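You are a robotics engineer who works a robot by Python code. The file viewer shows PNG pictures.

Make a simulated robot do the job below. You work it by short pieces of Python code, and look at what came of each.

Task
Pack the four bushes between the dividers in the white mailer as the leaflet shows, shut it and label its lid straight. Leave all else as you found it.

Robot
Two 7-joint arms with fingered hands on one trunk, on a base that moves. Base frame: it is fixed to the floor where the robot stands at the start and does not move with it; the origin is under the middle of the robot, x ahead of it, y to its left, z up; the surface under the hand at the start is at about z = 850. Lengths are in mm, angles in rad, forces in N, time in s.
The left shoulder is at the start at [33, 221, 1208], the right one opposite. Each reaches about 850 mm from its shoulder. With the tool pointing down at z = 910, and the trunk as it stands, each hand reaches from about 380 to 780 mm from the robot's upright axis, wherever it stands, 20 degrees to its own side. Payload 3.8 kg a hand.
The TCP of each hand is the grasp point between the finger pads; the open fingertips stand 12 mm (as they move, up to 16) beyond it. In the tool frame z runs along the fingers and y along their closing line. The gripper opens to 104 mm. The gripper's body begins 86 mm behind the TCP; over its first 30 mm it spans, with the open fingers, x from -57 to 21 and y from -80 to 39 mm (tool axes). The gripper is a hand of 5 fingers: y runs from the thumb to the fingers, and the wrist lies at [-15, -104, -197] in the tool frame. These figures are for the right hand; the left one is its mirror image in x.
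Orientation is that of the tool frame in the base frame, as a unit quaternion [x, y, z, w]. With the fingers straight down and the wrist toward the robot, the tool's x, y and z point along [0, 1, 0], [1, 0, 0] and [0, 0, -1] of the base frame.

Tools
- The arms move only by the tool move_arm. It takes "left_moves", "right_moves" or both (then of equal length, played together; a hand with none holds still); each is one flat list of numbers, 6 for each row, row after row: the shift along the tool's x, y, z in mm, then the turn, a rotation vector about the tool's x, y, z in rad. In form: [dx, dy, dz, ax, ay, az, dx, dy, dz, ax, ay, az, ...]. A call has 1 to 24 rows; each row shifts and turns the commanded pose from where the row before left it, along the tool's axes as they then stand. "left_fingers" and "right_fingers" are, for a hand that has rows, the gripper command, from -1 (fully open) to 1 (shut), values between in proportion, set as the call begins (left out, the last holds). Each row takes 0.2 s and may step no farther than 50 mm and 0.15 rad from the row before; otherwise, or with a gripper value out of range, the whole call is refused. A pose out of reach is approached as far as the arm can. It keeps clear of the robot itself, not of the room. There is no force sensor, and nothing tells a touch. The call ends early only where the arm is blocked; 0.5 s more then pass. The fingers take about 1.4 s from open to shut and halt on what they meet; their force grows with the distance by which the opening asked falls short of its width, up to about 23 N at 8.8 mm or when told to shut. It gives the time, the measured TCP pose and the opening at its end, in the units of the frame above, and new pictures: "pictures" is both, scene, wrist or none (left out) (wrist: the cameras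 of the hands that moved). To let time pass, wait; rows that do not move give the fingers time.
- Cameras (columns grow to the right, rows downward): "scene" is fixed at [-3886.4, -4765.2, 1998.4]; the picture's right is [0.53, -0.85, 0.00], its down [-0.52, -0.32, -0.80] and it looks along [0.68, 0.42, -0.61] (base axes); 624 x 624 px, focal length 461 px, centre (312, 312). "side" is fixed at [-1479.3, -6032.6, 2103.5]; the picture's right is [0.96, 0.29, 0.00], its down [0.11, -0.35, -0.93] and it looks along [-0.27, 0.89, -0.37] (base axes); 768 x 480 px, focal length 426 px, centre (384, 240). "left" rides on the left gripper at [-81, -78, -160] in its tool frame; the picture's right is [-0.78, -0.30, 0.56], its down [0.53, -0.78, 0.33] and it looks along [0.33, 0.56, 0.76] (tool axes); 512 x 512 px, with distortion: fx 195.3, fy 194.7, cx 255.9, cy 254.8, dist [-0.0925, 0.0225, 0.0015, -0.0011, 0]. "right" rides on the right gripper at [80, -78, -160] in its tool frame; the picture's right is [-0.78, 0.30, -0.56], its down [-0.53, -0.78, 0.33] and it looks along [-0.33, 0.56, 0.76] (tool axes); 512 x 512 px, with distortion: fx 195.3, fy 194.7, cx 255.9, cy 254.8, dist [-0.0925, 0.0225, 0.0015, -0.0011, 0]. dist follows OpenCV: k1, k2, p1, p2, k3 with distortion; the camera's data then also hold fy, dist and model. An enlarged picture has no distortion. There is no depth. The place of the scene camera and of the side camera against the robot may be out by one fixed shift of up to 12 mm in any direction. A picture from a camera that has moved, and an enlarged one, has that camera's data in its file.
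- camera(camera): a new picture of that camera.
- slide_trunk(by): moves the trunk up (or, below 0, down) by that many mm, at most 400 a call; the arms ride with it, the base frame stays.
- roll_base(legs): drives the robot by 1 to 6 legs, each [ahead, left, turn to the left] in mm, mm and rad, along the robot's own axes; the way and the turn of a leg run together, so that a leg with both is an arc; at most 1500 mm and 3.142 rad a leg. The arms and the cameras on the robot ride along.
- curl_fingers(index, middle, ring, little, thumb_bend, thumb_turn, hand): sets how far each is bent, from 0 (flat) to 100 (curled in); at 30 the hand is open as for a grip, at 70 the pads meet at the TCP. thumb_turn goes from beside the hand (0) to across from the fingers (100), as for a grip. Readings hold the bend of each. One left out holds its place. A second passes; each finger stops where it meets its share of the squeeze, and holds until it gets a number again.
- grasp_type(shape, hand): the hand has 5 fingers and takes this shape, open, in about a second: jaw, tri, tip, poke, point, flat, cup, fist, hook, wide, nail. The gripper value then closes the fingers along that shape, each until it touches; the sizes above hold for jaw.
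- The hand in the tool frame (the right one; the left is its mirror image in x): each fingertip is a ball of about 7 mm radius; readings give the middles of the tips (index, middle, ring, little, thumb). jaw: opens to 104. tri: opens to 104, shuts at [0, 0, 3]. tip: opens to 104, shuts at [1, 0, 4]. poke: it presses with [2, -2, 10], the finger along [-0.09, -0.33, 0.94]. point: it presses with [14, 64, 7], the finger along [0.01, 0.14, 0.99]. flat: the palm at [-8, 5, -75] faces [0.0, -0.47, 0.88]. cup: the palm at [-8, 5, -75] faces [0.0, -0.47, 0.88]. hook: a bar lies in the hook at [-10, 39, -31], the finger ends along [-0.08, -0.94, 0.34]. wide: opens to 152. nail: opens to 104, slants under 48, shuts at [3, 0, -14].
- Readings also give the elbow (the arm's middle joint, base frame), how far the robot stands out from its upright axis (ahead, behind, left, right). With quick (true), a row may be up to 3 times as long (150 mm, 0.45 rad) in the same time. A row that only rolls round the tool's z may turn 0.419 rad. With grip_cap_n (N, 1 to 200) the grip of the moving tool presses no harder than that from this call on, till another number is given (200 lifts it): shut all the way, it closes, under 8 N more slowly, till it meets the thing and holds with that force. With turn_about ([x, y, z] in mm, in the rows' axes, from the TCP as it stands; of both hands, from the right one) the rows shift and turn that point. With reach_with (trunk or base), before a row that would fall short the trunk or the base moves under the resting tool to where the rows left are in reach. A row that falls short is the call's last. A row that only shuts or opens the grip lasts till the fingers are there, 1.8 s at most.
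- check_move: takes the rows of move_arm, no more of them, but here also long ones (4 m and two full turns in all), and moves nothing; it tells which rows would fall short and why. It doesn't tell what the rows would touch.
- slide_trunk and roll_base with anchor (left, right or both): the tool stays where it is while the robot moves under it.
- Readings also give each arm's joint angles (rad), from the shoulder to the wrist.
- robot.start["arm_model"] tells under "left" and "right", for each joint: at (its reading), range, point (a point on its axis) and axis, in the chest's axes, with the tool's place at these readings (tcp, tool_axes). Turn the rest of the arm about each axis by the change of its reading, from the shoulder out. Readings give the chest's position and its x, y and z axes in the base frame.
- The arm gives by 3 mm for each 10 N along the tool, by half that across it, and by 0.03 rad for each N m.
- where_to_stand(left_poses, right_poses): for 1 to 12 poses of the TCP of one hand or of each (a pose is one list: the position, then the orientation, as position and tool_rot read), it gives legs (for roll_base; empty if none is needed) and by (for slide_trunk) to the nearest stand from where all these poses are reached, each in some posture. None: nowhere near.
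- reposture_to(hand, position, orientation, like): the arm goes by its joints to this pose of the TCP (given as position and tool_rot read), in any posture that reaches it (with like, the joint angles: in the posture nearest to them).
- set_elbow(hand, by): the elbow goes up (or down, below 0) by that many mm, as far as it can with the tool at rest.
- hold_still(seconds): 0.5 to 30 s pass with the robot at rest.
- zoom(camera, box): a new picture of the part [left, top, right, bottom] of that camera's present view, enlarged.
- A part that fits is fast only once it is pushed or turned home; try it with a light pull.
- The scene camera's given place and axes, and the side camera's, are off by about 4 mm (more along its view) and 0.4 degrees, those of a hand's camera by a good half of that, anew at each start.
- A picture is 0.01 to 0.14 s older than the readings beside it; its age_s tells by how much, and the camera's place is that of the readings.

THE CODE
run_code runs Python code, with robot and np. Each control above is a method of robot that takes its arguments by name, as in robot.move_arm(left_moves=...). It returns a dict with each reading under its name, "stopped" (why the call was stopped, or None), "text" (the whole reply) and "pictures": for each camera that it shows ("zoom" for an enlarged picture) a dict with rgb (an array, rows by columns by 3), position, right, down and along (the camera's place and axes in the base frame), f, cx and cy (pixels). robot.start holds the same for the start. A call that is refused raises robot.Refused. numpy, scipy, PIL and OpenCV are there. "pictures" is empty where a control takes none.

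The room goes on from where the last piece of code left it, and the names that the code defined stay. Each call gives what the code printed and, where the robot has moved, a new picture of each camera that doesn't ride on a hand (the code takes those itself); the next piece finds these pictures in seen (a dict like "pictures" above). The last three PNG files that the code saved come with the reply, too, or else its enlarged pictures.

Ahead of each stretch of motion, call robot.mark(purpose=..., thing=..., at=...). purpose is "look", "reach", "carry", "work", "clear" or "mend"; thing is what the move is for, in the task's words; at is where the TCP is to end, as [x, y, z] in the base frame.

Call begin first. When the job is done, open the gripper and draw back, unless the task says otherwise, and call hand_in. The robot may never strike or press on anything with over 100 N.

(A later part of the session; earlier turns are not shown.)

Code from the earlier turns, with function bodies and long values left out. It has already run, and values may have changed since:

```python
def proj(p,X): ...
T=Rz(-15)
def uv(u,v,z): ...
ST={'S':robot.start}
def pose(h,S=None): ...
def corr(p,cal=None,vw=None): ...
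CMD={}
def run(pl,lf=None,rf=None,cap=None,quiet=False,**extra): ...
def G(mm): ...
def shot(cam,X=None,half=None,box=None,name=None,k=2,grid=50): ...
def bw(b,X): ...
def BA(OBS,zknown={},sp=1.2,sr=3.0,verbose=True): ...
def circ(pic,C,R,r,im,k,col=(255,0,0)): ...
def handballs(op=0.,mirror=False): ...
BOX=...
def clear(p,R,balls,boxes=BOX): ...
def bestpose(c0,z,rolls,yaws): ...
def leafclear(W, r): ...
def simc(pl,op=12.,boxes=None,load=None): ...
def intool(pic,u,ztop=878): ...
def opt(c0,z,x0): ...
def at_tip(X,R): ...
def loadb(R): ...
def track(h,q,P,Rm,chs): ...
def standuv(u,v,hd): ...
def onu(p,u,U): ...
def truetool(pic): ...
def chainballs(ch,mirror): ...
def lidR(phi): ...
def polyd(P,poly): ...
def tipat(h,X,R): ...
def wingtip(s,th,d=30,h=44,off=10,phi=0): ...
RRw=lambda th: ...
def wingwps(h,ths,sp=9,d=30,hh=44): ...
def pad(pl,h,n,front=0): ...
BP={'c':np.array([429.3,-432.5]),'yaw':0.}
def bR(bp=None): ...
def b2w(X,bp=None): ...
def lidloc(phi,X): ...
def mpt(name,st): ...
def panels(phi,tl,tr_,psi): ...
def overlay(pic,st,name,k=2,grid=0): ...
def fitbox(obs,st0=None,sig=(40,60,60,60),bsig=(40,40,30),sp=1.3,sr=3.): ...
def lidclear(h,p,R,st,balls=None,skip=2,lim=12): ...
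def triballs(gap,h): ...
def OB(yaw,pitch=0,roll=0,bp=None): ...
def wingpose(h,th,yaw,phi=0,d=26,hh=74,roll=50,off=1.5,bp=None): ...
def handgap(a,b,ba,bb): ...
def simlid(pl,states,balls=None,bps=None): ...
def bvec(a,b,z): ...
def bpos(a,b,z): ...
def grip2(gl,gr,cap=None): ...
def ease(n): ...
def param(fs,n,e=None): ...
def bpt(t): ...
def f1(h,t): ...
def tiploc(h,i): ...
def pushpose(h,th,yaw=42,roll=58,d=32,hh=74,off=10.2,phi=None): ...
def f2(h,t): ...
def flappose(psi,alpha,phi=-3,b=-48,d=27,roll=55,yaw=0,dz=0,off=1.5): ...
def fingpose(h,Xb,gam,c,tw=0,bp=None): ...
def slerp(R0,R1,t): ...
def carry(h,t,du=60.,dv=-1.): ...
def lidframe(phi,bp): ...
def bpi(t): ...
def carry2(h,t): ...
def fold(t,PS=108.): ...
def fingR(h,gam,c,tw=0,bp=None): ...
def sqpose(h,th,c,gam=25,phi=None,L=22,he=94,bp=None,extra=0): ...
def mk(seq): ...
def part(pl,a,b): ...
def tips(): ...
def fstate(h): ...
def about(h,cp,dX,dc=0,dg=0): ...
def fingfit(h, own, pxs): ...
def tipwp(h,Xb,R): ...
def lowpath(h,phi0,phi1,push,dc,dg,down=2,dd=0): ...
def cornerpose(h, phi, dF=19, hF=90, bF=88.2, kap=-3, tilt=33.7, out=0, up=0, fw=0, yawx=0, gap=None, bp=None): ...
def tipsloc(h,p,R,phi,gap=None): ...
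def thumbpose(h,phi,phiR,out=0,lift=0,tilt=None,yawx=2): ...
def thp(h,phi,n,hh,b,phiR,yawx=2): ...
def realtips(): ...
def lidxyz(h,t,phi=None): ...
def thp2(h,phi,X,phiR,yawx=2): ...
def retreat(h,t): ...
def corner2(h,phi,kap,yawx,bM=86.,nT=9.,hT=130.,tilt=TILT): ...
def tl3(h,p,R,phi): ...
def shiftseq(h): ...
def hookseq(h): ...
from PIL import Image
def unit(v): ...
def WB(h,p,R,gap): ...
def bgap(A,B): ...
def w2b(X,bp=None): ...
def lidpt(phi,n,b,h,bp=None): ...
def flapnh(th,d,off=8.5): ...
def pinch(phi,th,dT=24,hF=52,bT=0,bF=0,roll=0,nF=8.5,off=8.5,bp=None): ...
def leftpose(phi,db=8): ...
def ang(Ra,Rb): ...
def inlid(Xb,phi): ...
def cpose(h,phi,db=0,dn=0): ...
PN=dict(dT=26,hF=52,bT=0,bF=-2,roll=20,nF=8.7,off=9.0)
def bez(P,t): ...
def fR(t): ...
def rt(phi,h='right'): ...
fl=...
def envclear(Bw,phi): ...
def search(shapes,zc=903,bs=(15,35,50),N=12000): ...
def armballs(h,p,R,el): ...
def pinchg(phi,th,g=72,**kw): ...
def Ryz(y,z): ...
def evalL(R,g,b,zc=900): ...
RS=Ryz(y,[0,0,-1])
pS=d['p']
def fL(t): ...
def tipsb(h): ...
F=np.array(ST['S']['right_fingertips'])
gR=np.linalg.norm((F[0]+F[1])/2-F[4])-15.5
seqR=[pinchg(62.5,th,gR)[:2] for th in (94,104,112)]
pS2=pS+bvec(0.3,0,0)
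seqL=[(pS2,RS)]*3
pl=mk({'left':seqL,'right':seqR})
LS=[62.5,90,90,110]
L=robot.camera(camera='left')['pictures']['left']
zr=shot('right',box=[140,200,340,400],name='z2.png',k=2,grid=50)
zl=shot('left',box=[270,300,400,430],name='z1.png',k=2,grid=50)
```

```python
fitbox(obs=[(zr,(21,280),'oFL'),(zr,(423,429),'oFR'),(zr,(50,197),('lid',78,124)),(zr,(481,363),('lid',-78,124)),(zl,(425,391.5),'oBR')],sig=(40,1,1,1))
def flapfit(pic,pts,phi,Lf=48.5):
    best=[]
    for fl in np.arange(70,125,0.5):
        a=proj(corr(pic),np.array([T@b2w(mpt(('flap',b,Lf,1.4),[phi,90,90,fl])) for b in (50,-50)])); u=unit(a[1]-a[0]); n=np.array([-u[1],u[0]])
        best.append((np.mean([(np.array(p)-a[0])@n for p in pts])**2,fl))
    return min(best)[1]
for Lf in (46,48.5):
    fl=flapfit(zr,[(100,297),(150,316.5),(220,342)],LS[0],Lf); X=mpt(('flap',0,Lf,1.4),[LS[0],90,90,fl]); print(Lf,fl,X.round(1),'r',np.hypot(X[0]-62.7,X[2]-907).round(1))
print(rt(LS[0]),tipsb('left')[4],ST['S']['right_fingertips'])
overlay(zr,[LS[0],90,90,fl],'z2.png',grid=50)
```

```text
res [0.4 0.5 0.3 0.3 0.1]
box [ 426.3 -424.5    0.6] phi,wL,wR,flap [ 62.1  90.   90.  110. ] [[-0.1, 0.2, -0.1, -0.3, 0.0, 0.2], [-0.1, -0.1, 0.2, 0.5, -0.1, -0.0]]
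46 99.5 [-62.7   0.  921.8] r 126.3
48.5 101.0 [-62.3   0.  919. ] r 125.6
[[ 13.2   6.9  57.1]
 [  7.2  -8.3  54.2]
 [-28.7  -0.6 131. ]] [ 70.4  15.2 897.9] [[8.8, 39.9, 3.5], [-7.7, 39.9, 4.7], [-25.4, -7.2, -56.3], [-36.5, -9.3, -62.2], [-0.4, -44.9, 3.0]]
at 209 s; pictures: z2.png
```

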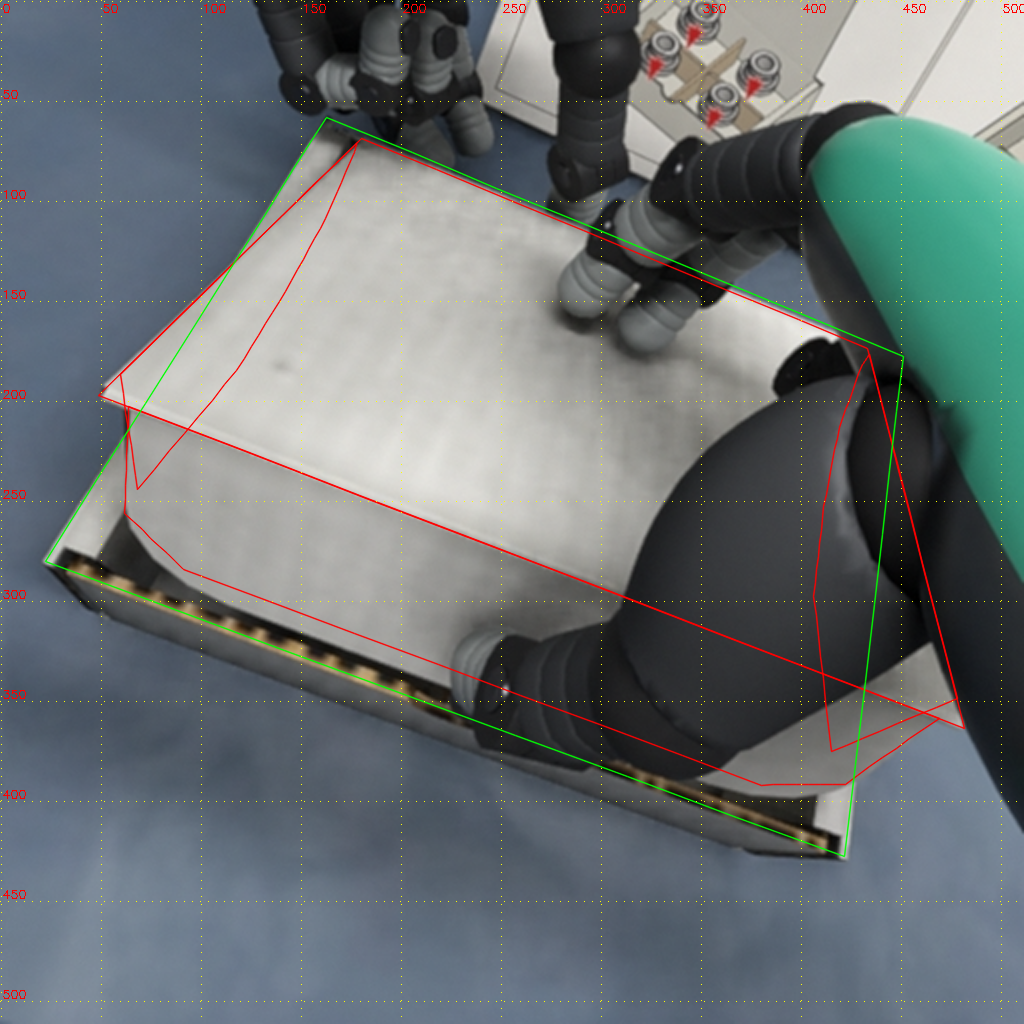

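```python
PH0=LS[0]; o0,A0=lidframe(PH0,BP); RELp=(CMD['right'][0]-o0)@A0; RELR=A0.T@CMD['right'][1]
def follow(phi,dh=0,dn=0):
    o,A=lidframe(phi,BP); return o+A@(RELp+[dn,0,dh]),A@RELR
seqR=[follow(62.8,-2.5),follow(64,-5),follow(65.5,-5.3)]
pl=mk({'right':seqR})
robot.mark(purpose='work',thing='front flap of the mailer lid',at=[float(x) for x in seqR[-1][0].round()])
r=run(pl)
print(tipsb('left')[4]); print(rt(65.5))
LS=[65.5,90,90,109]
R_=robot.camera(camera='right')['pictures']['right']
zr=shot('right',box=[140,200,340,400],name='z2.png',k=2,grid=50)
zl=shot('left',box=[270,300,400,430],name='z1.png',k=2,grid=50)
overlay(zr,LS,'z2.png',grid=50)
zs=shot('side',X=uv(400,-470,920),half=6,name='z3.png',k=1,grid=0)
```

```text
right rows 3 err uvz [ 0.3 -0.3  2.9] rot err deg [0.16 0.39 0.08]
t 209.6 stopped None base [-203.5, -369.2, -0.25] chest [-209.7, -370.8, 1211.8]
  right xyz [ 285.8 -517.5  938.8] uvz [ 410.  -425.9  938.8] gap 68.3 elbow uv [ 122. -774. 1029.] q [ 0.82  0.59 -0.94  1.98  0.48 -1.27  1.19]
[ 71.6  15.2 899.4]
[[ 14.5   7.5  49.5]
 [  8.5  -7.7  46.7]
 [-25.    0.6 120.1]]
at 210 s; pictures: scene, side, z1.png, z2.png, z3.png
```

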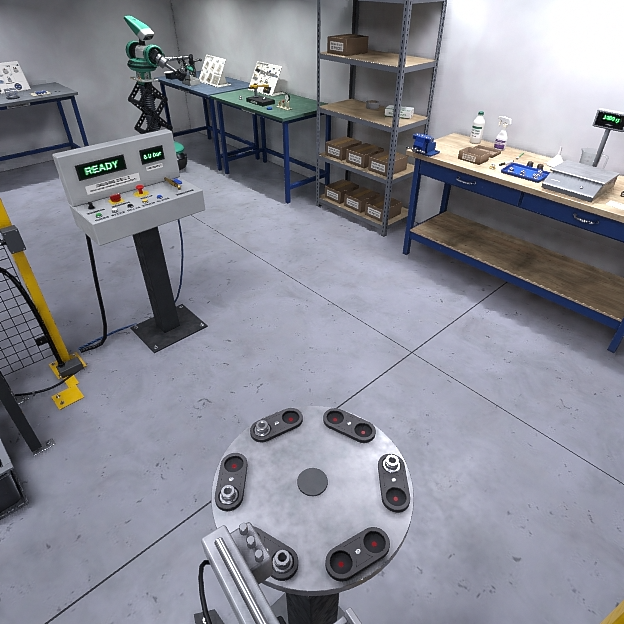

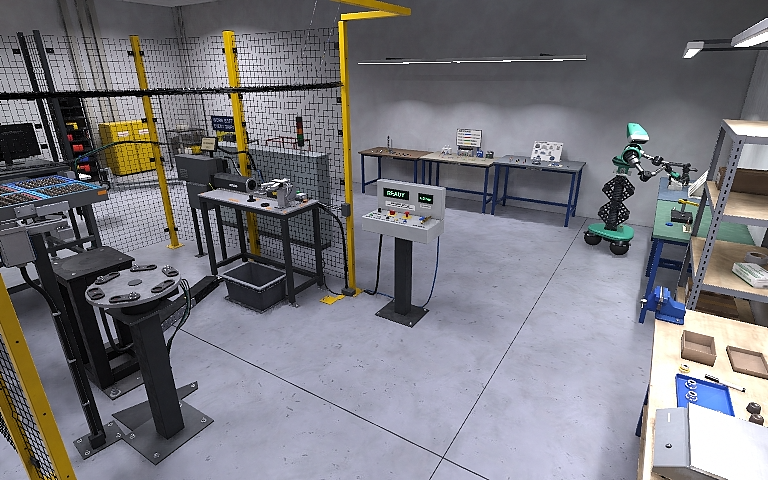

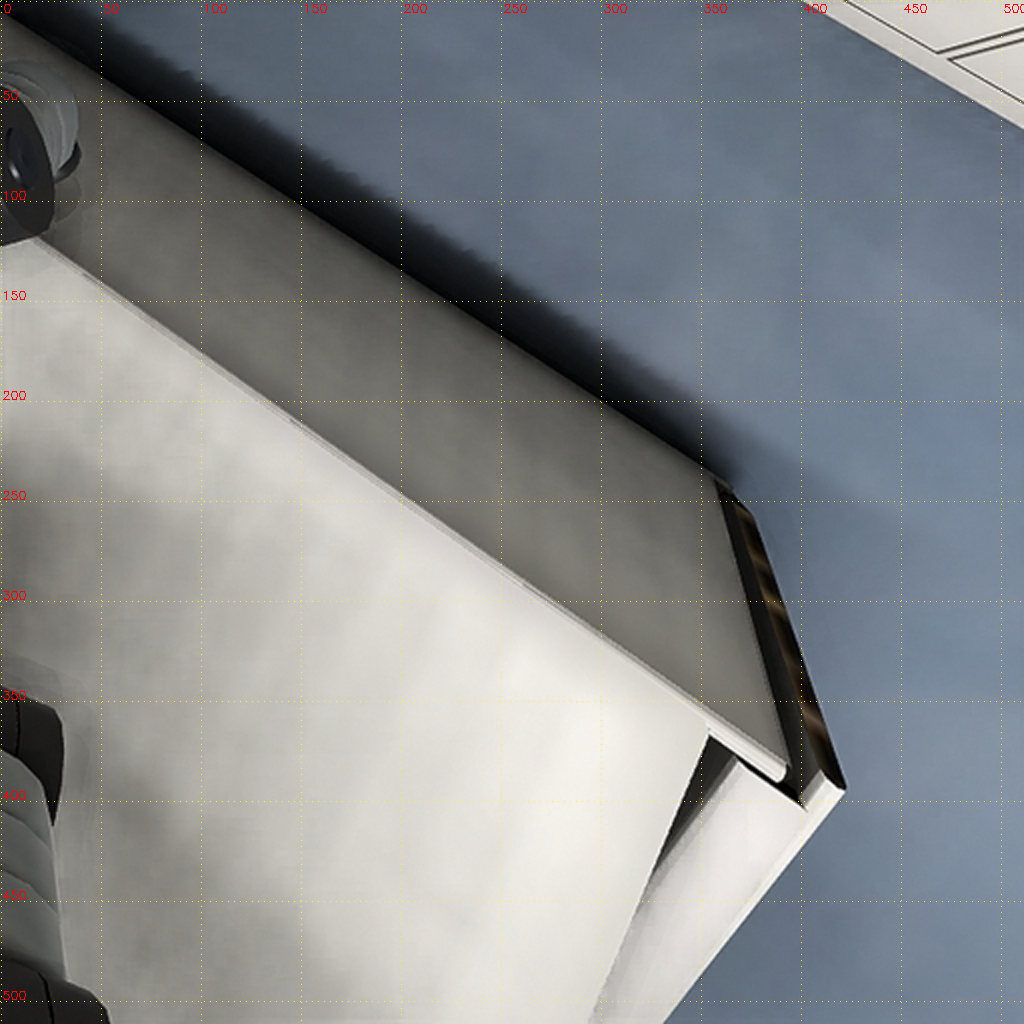

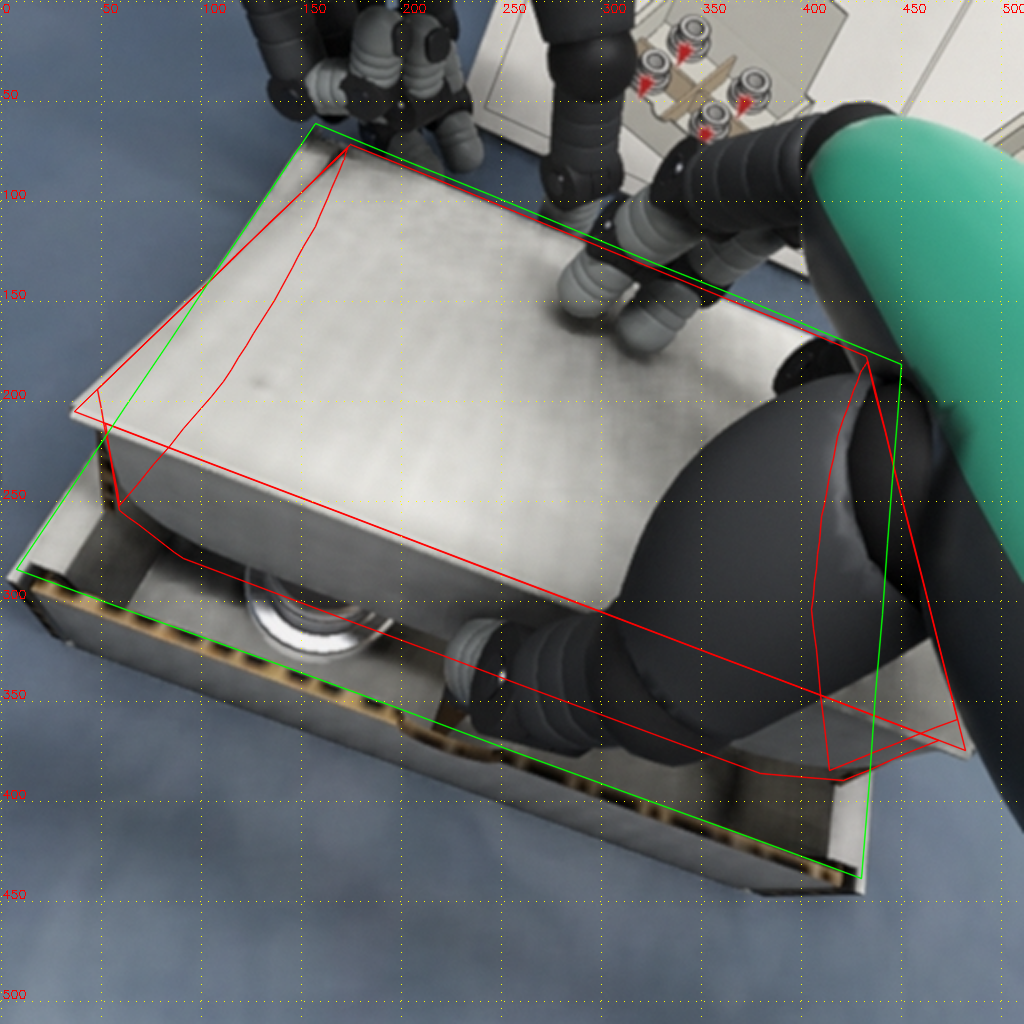

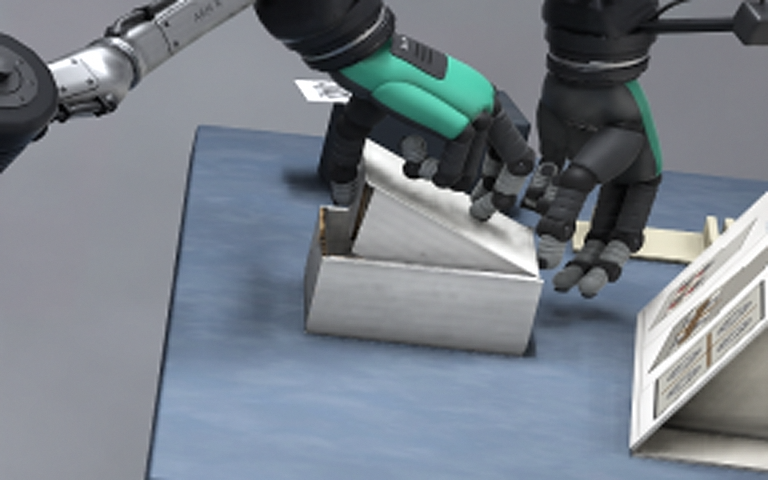

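```python
fitbox(obs=[(zr,(4,290),'oFL'),(zr,(431,446),'oFR'),(zr,(35,207),('lid',78,124)),(zr,(485,378),('lid',-78,124)),(zl,(422,395),'oBR')],sig=(40,1,1,1))
fl=flapfit(zr,[(100,273),(150,295),(215,318)],LS[0],48); X=mpt(('flap',0,48,1.4),[LS[0],90,90,fl]); print(fl,X.round(1),'r',np.hypot(X[0]-62.7,X[2]-907).round(1))
PH0=LS[0]; o0,A0=lidframe(PH0,BP); RELp=(CMD['right'][0]-o0)@A0; RELR=A0.T@CMD['right'][1]
seqR=[follow(69,1.0),follow(72.5,2.0)]
pl=mk({'right':seqR})
robot.mark(purpose='work',thing='front flap of the mailer lid',at=[float(x) for x in seqR[-1][0].round()])
r=run(pl)
print(tipsb('right')[[0,1,4]]); print(rt(72.5))
LS=[72.5,90,90,112]
R_=robot.camera(camera='right')['pictures']['right']
zr=shot('right',box=[130,200,340,410],name='z2.png',k=2,grid=50)
overlay(zr,LS,'z2.png',grid=50)
zs=shot('side',X=uv(400,-470,920),half=6,name='z3.png',k=1,grid=0)
```

```text
res [0.3 0.5 0.2 0.3 0.4]
box [ 425.2 -424.7    0.7] phi,wL,wR,flap [ 64.7  90.   90.  109. ] [[-0.5, 0.7, -0.2, -0.6, -0.2, 0.6], [0.2, -0.6, 0.5, 1.0, 0.1, -0.3]]
117.5 [-49.    0.  912.1] r 111.8
right rows 2 err uvz [ 0.9 -0.6  3.6] rot err deg [ 0.06 -0.08 -0.01]
t 210.6 stopped None base [-203.5, -369.1, -0.25] chest [-209.4, -370.4, 1211.8]
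  right xyz [ 281.3 -516.7  929.2] uvz [ 405.4 -426.3  929.2] gap 65.9 elbow uv [ 104. -784. 1020.] q [ 0.73  0.63 -0.97  2.05  0.27 -1.18  1.26]
[[ 19.6   7.2 936.9]
 [ 22.7  -8.1 930.8]
 [-58.3   0.1 919. ]]
[[ 15.6   7.2  50.1]
 [ 10.7  -8.1  45.3]
 [-25.    0.1 119. ]]
at 211 s; pictures: scene, side, z2.png, z3.png
```

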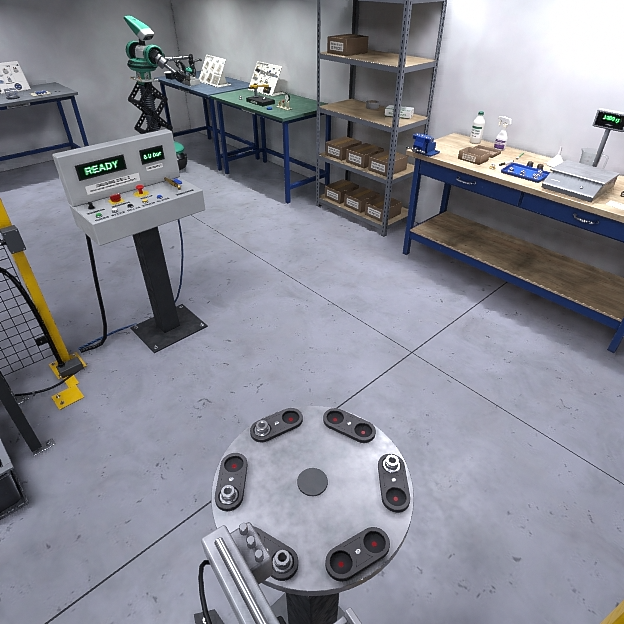

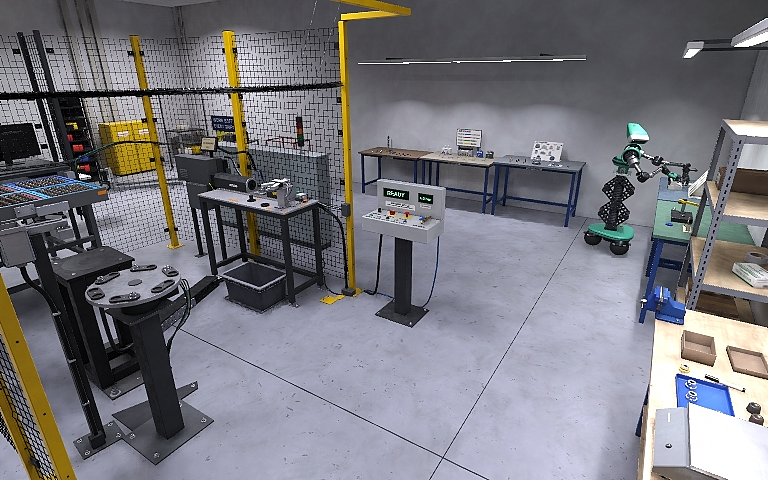

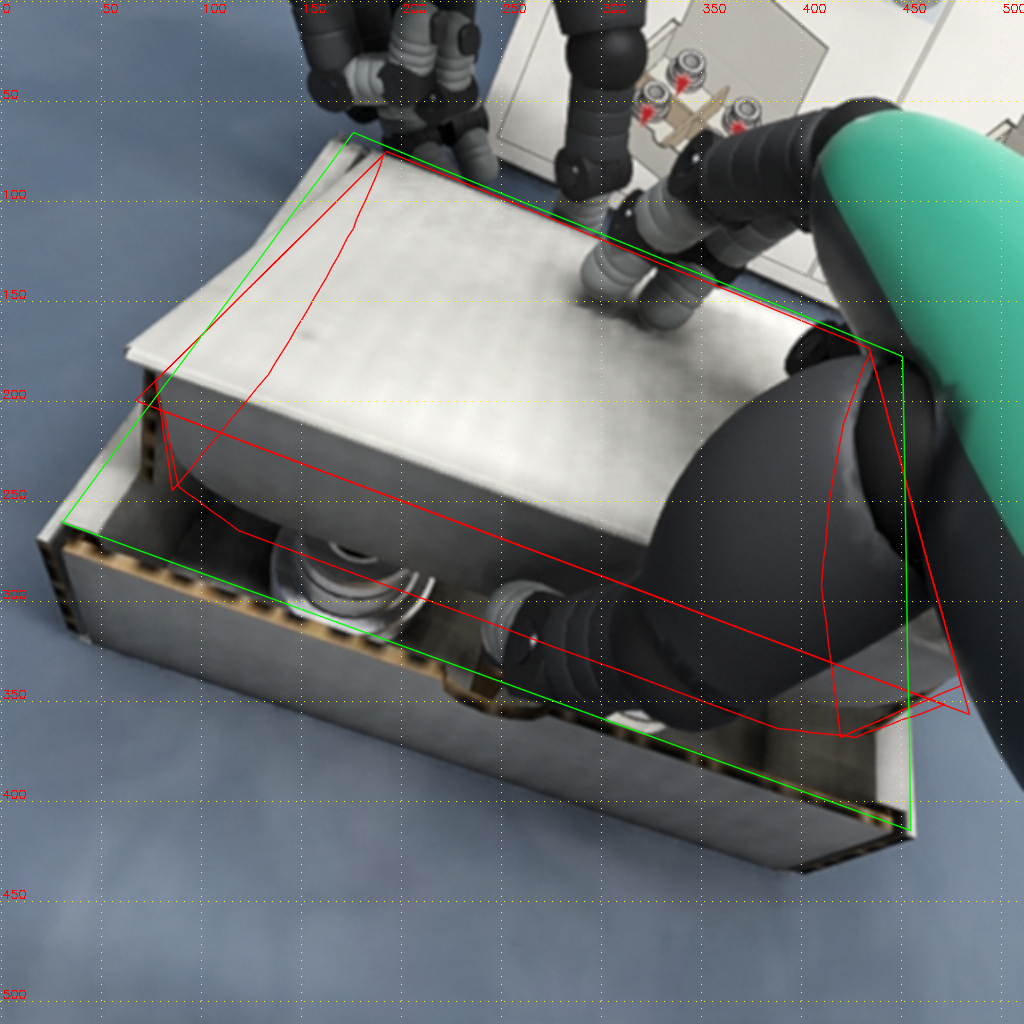

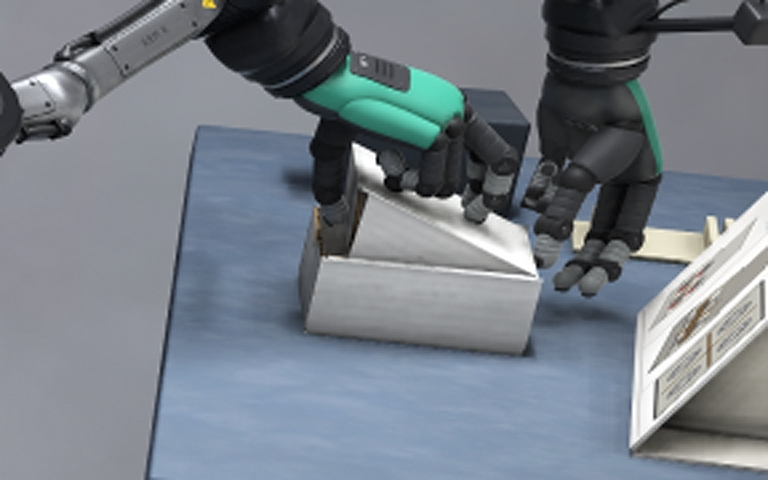

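```python
zr=shot('right',box=[130,200,340,410],name='z2.png',k=2,grid=50)
zl=shot('left',box=[270,300,400,430],name='z1.png',k=2,grid=50)
za=shot('right',box=[140,255,230,345],name='z2.png',k=2,grid=0)
zb=shot('right',box=[250,310,340,400],name='z3.png',k=2,grid=0)
```

```text
at 211 s; pictures: z1.png, z2.png, z3.png
```

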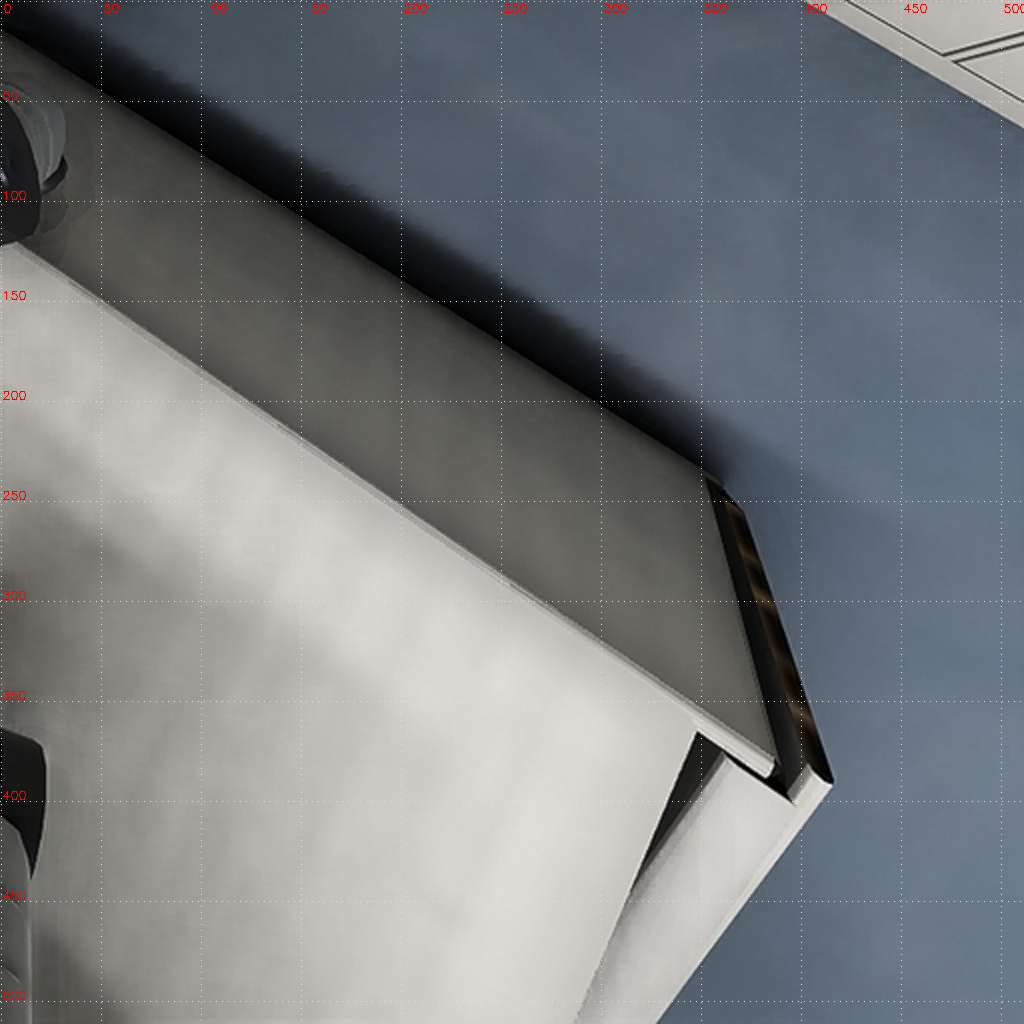

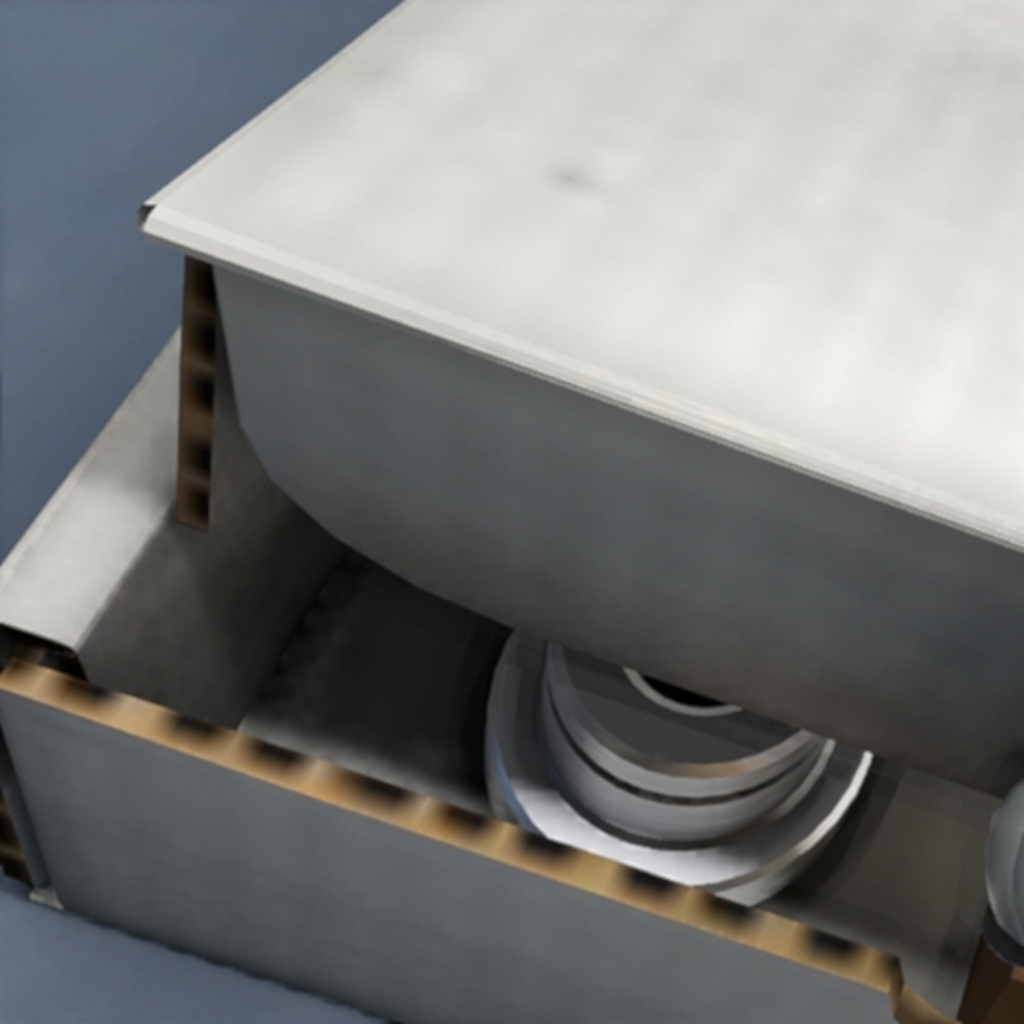

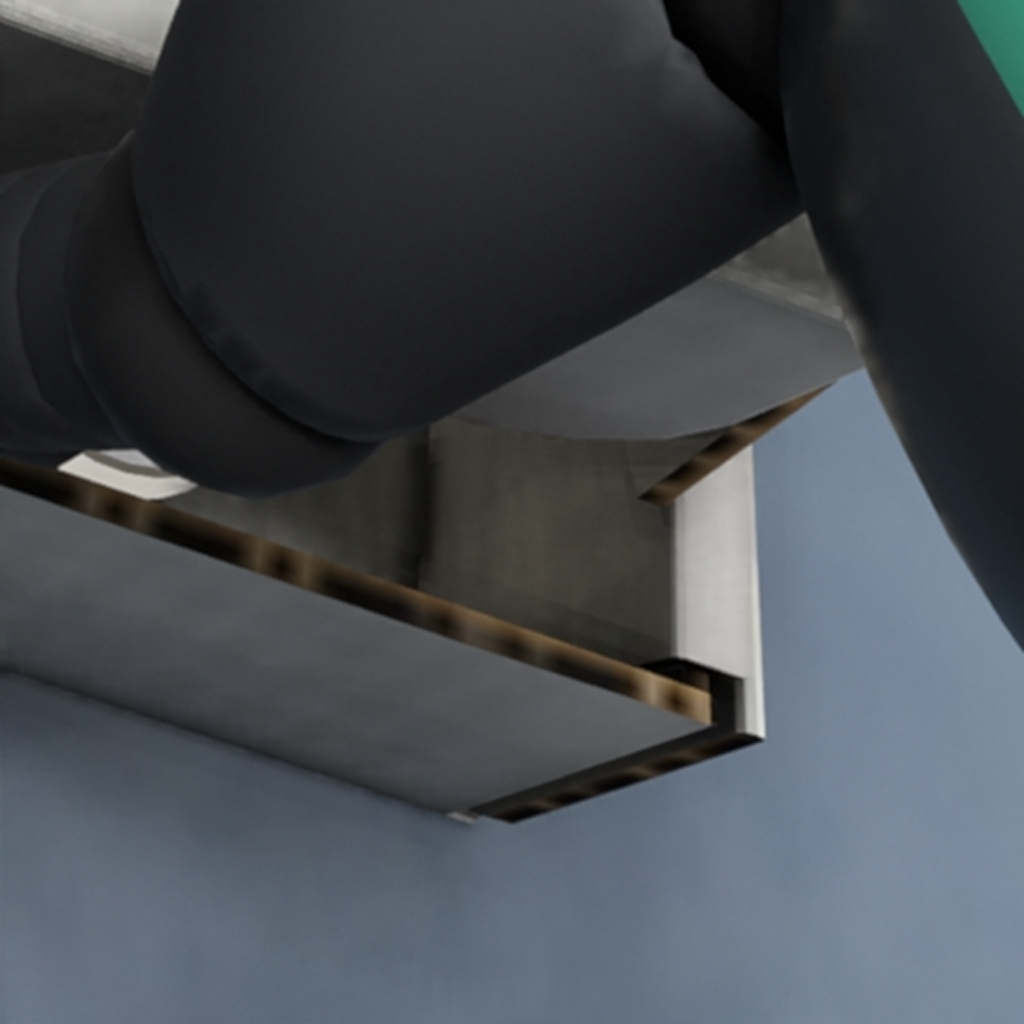

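```python
LS=[67,90,90,117]
fitbox(obs=[(zr,(19,270),'oFL'),(zr,(457.5,418),'oFR'),(zr,(63,176),('lid',78,124)),(zl,(416,391.5),'oBR'),(zr,(168,69),'oBL')],sig=(40,1,1,1))
fl=flapfit(zr,[(125,261),(160,277.5),(225,300)],LS[0],48); X=mpt(('flap',0,48,1.4),[LS[0],90,90,fl]); print(fl,X.round(1),'r',np.hypot(X[0]-62.7,X[2]-907).round(1))
print(rt(LS[0]),tipsb('right').round(1),tipsb('left')[4])
LS[3]=fl
overlay(zr,LS,'z1.png',grid=50)
overlay(za,LS,'z2.png',grid=50)
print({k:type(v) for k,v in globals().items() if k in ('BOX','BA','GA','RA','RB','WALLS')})
print(BOX if not isinstance(BOX,np.ndarray) else BOX.round(1)); 
```

```text
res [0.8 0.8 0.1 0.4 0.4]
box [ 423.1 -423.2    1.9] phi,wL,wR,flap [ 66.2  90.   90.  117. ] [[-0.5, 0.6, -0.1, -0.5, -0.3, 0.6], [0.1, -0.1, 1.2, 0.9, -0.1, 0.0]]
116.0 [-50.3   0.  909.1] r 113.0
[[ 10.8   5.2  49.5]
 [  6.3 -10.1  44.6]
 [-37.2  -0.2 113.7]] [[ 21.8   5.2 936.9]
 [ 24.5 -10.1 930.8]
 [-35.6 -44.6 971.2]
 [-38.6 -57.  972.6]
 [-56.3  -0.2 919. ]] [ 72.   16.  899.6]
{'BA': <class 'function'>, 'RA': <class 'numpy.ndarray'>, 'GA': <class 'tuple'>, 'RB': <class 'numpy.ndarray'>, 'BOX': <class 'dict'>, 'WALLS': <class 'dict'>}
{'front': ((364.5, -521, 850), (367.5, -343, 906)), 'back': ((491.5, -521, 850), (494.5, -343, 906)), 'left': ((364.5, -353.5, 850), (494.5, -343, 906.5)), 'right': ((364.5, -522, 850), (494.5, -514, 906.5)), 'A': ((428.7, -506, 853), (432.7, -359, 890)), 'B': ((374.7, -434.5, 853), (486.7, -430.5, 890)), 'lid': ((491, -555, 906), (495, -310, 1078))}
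at 211 s; pictures: z1.png, z2.png
```

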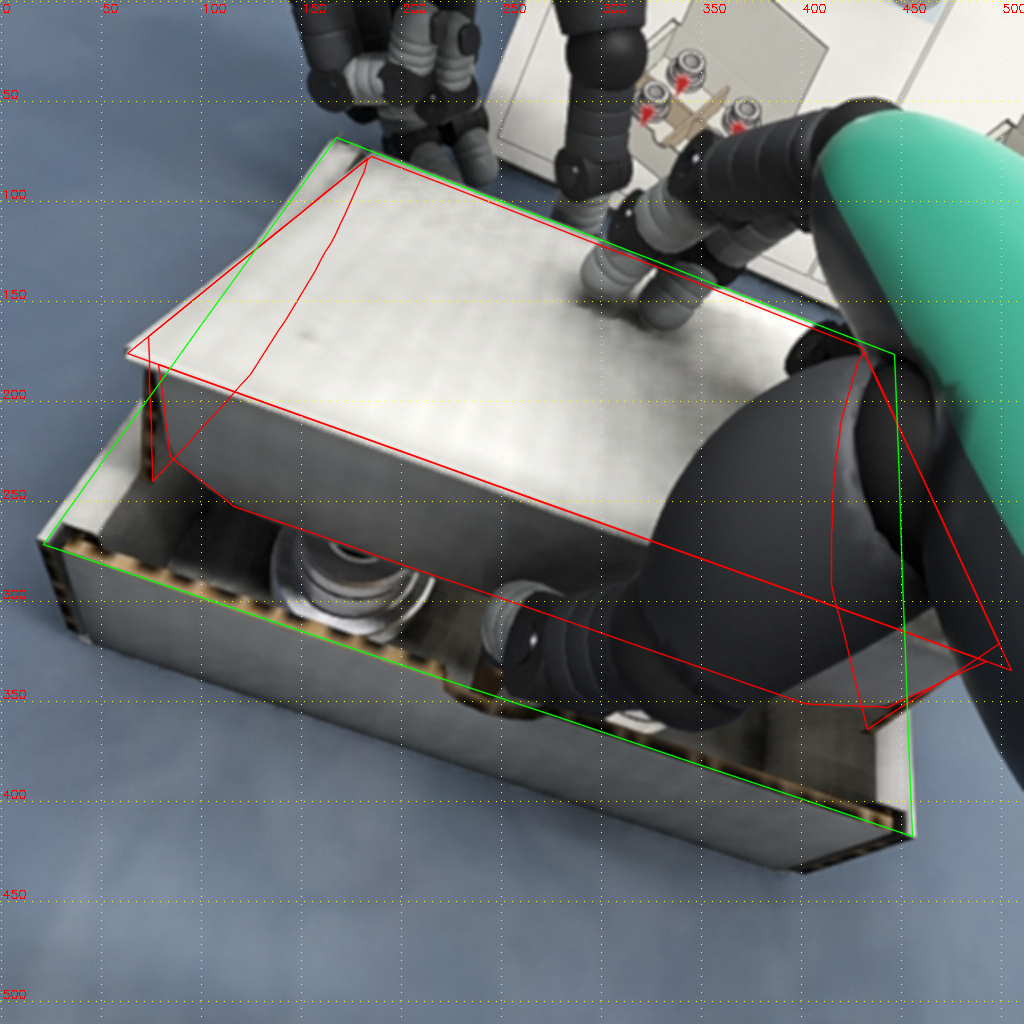

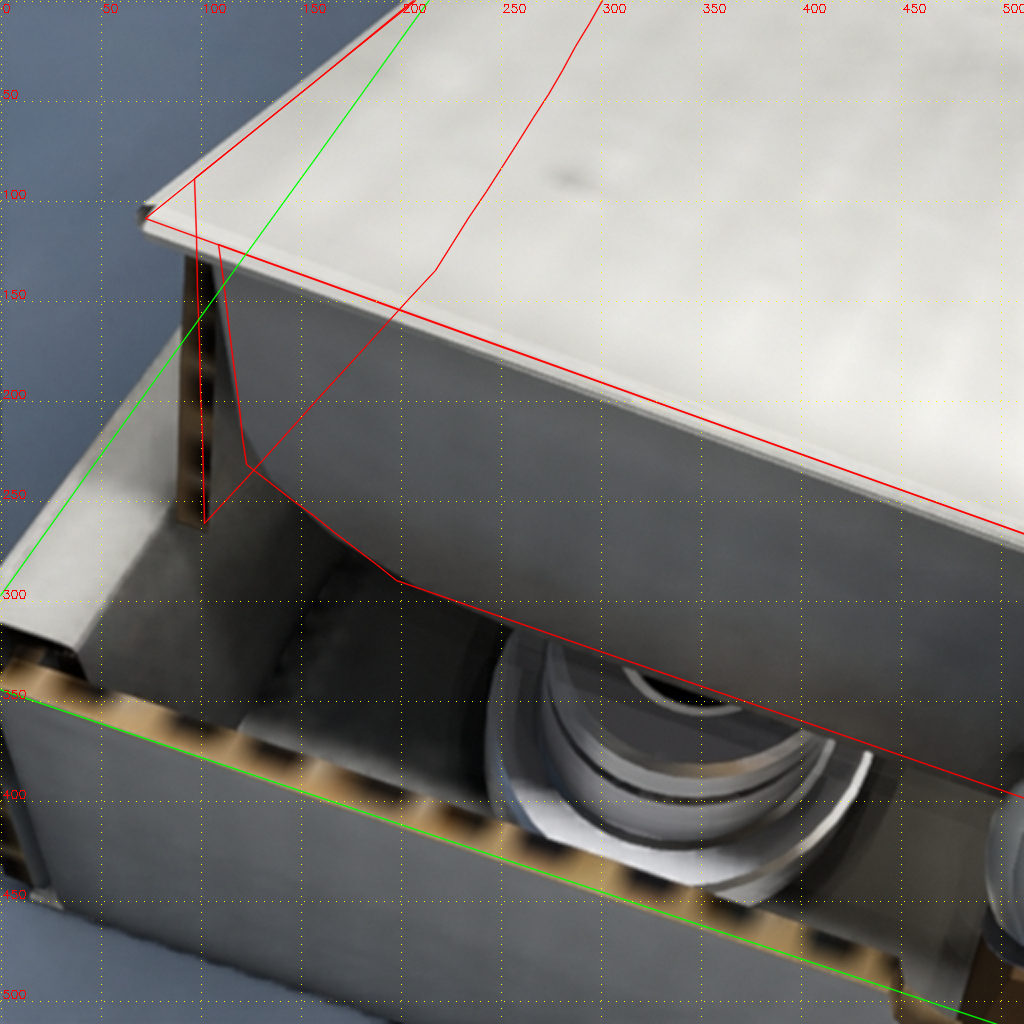

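```python
zc=shot('right',box=[205,315,265,375],name='z1.png',k=2,grid=50)
def drawpts(pic,segs,name,k=2):
    import cv2
    im=cv2.resize(np.ascontiguousarray(pic['rgb']),None,fx=k,fy=k,interpolation=cv2.INTER_CUBIC)
    for seg,col in segs:
        px=proj(corr(pic),np.array(seg))
        for a,b in zip(px[:-1],px[1:]): cv2.line(im,tuple(np.round((a+0.5)*k-0.5).astype(int).tolist()),tuple(np.round((b+0.5)*k-0.5).astype(int).tolist()),col,1,cv2.LINE_AA)
    Image.fromarray(im).save(name)
segs=[([bpos(-65,-30,906.5),bpos(-65,0,906.5),bpos(-65,0,890),bpos(-65,0,906.5),bpos(-65,30,906.5)],(0,255,0)),
      ([bpos(0,1.5,890),bpos(-55,1.5,890),bpos(-55,1.5,853),bpos(-55,-1.5,853),bpos(-55,-1.5,890),bpos(0,-1.5,890)],(255,0,0))]
drawpts(zc,segs,'z2.png')
g=np.clip((zc['rgb']/255.)**0.5*255,0,255).astype(np.uint8); Image.fromarray(g).resize((1024,1024),Image.BICUBIC).save('z3.png')
```

```text
at 211 s; pictures: z1.png, z2.png, z3.png
```

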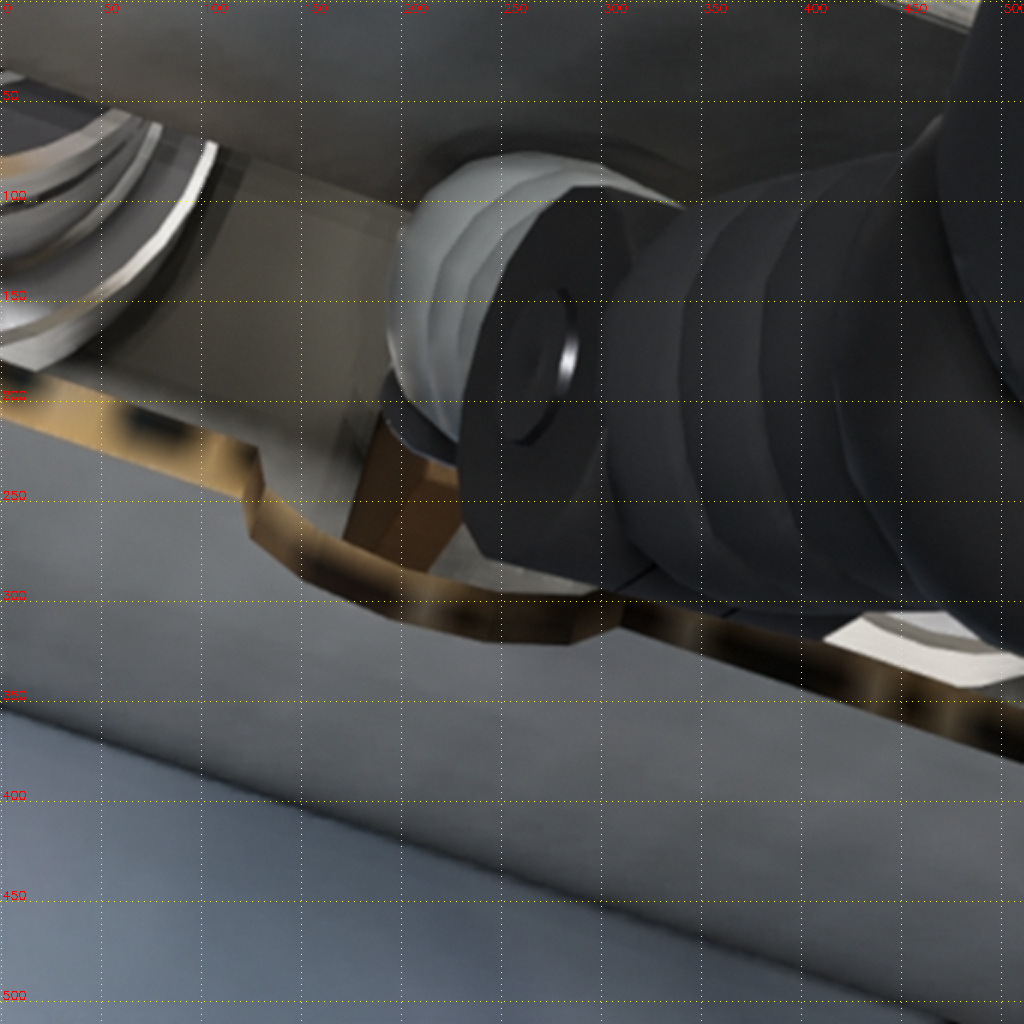

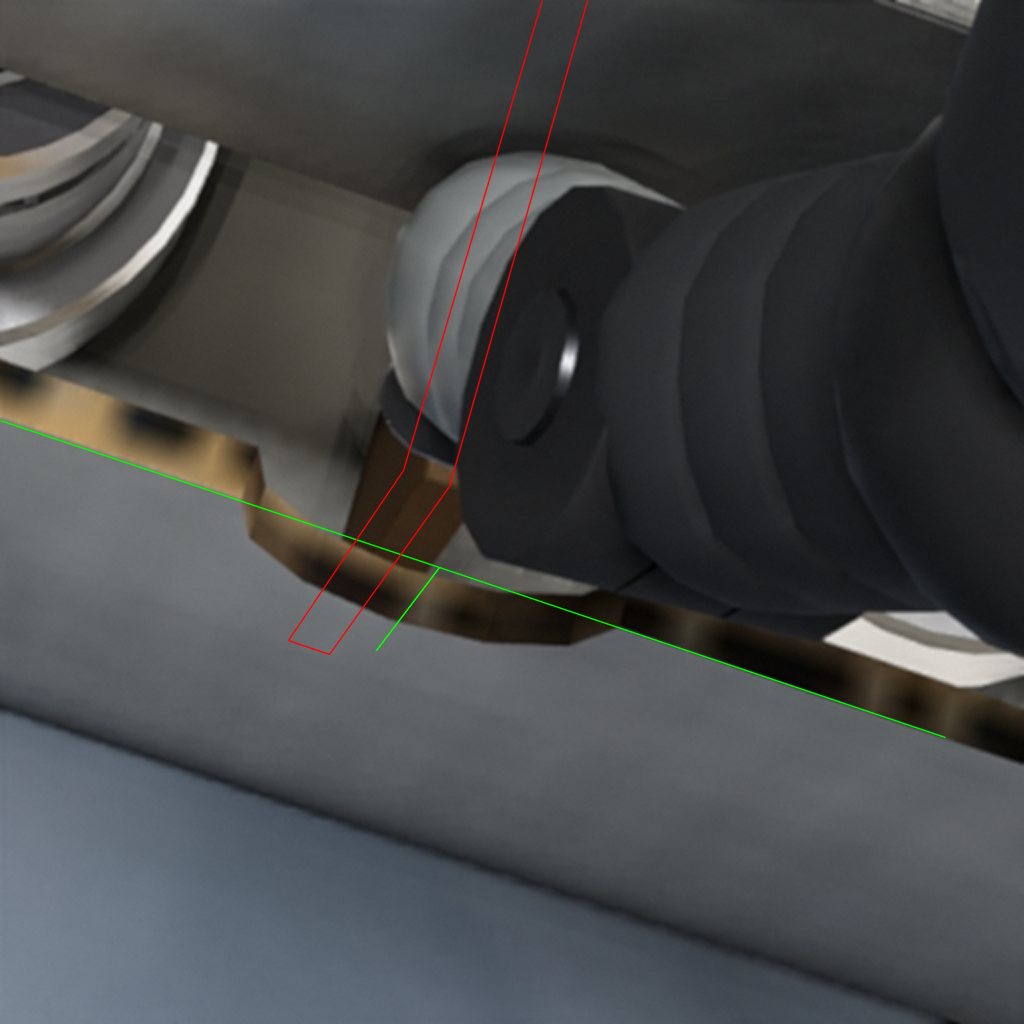

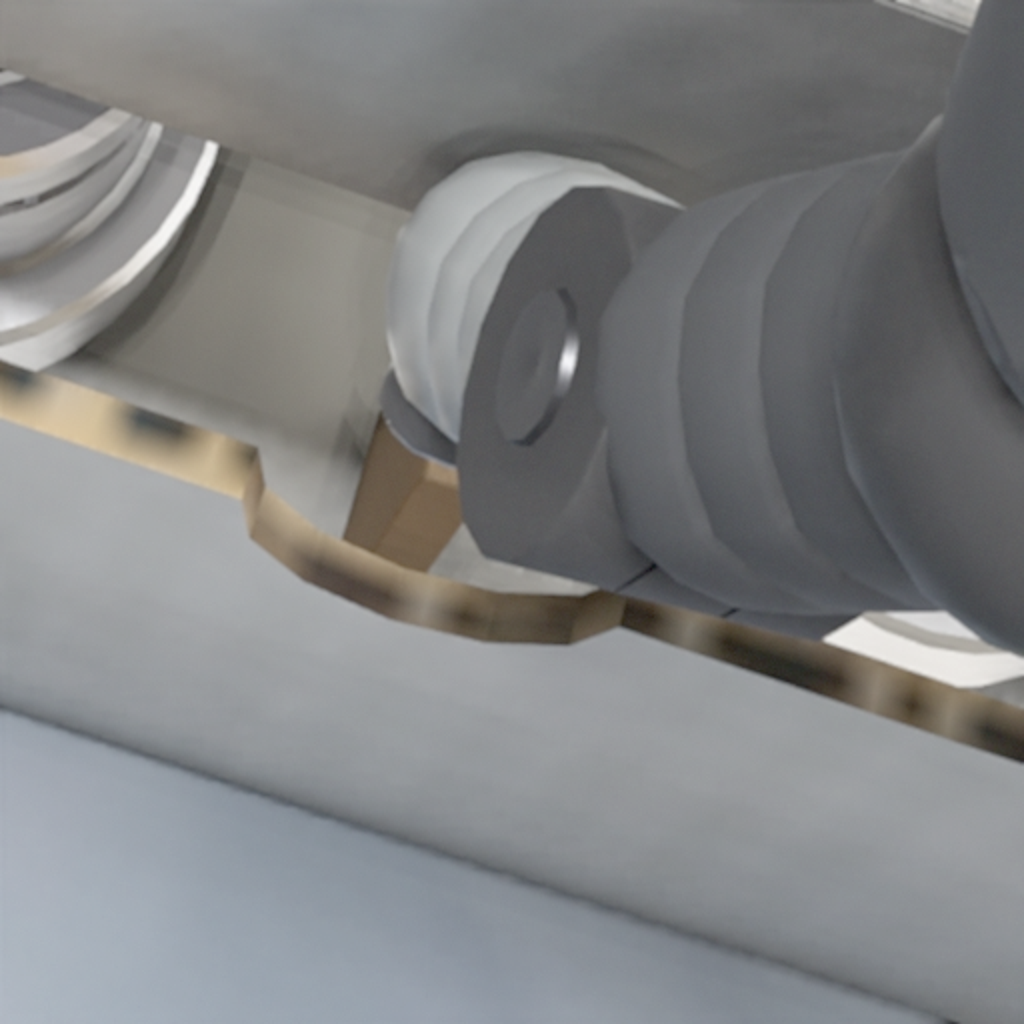

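```python
Bm=T@bR(BP)
p0,R0=CMD['right']
seqR=[(p0+bvec(-0.8,0,-2.5),R0),(p0+bvec(-1.2,0,-5),R0)]
pl=mk({'right':seqR})
robot.mark(purpose='work',thing='lid of the white mailer',at=[float(x) for x in seqR[-1][0].round()])
r=run(pl,rf=G(71))
print(tipsb('right')[[0,1,4]],ST['S']['right_fingertips']); print(rt(71))
LS=[71,90,90,116]
zr=shot('right',box=[130,200,340,410],name='z2.png',k=2,grid=50)
overlay(zr,LS,'z2.png',grid=50)
zl=shot('left',box=[270,300,400,430],name='z1.png',k=2,grid=50)
zs=shot('side',X=uv(400,-470,920),half=6,name='z3.png',k=1,grid=0)
```

```text
right rows 2 err uvz [ 2.8 -0.5  3.5] rot err deg [ 0.08 -0.61 -0.27]
t 211.5 stopped None base [-203.5, -369.1, -0.25] chest [-209.9, -370.4, 1211.8]
  right xyz [ 282.  -516.8  924.1] uvz [ 406.1 -426.2  924.1] gap 72.0 elbow uv [ 100. -782. 1019.] q [ 0.72  0.63 -0.97  2.05  0.25 -1.16  1.26]
[[ 23.4   5.6 932.2]
 [ 26.5 -11.1 927. ]
 [-60.4  -0.4 911.1]] [[9.2, 40.8, 3.8], [-8.3, 43.6, 3.8], [-25.4, -7.2, -56.3], [-36.5, -9.3, -62.2], [-1.3, -45.2, 3.3]]
[[ 11.    5.6  45.4]
 [  7.1 -11.1  40.7]
 [-36.2  -0.4 117.8]]
at 211 s; pictures: scene, side, z2.png, z1.png, z3.png
```

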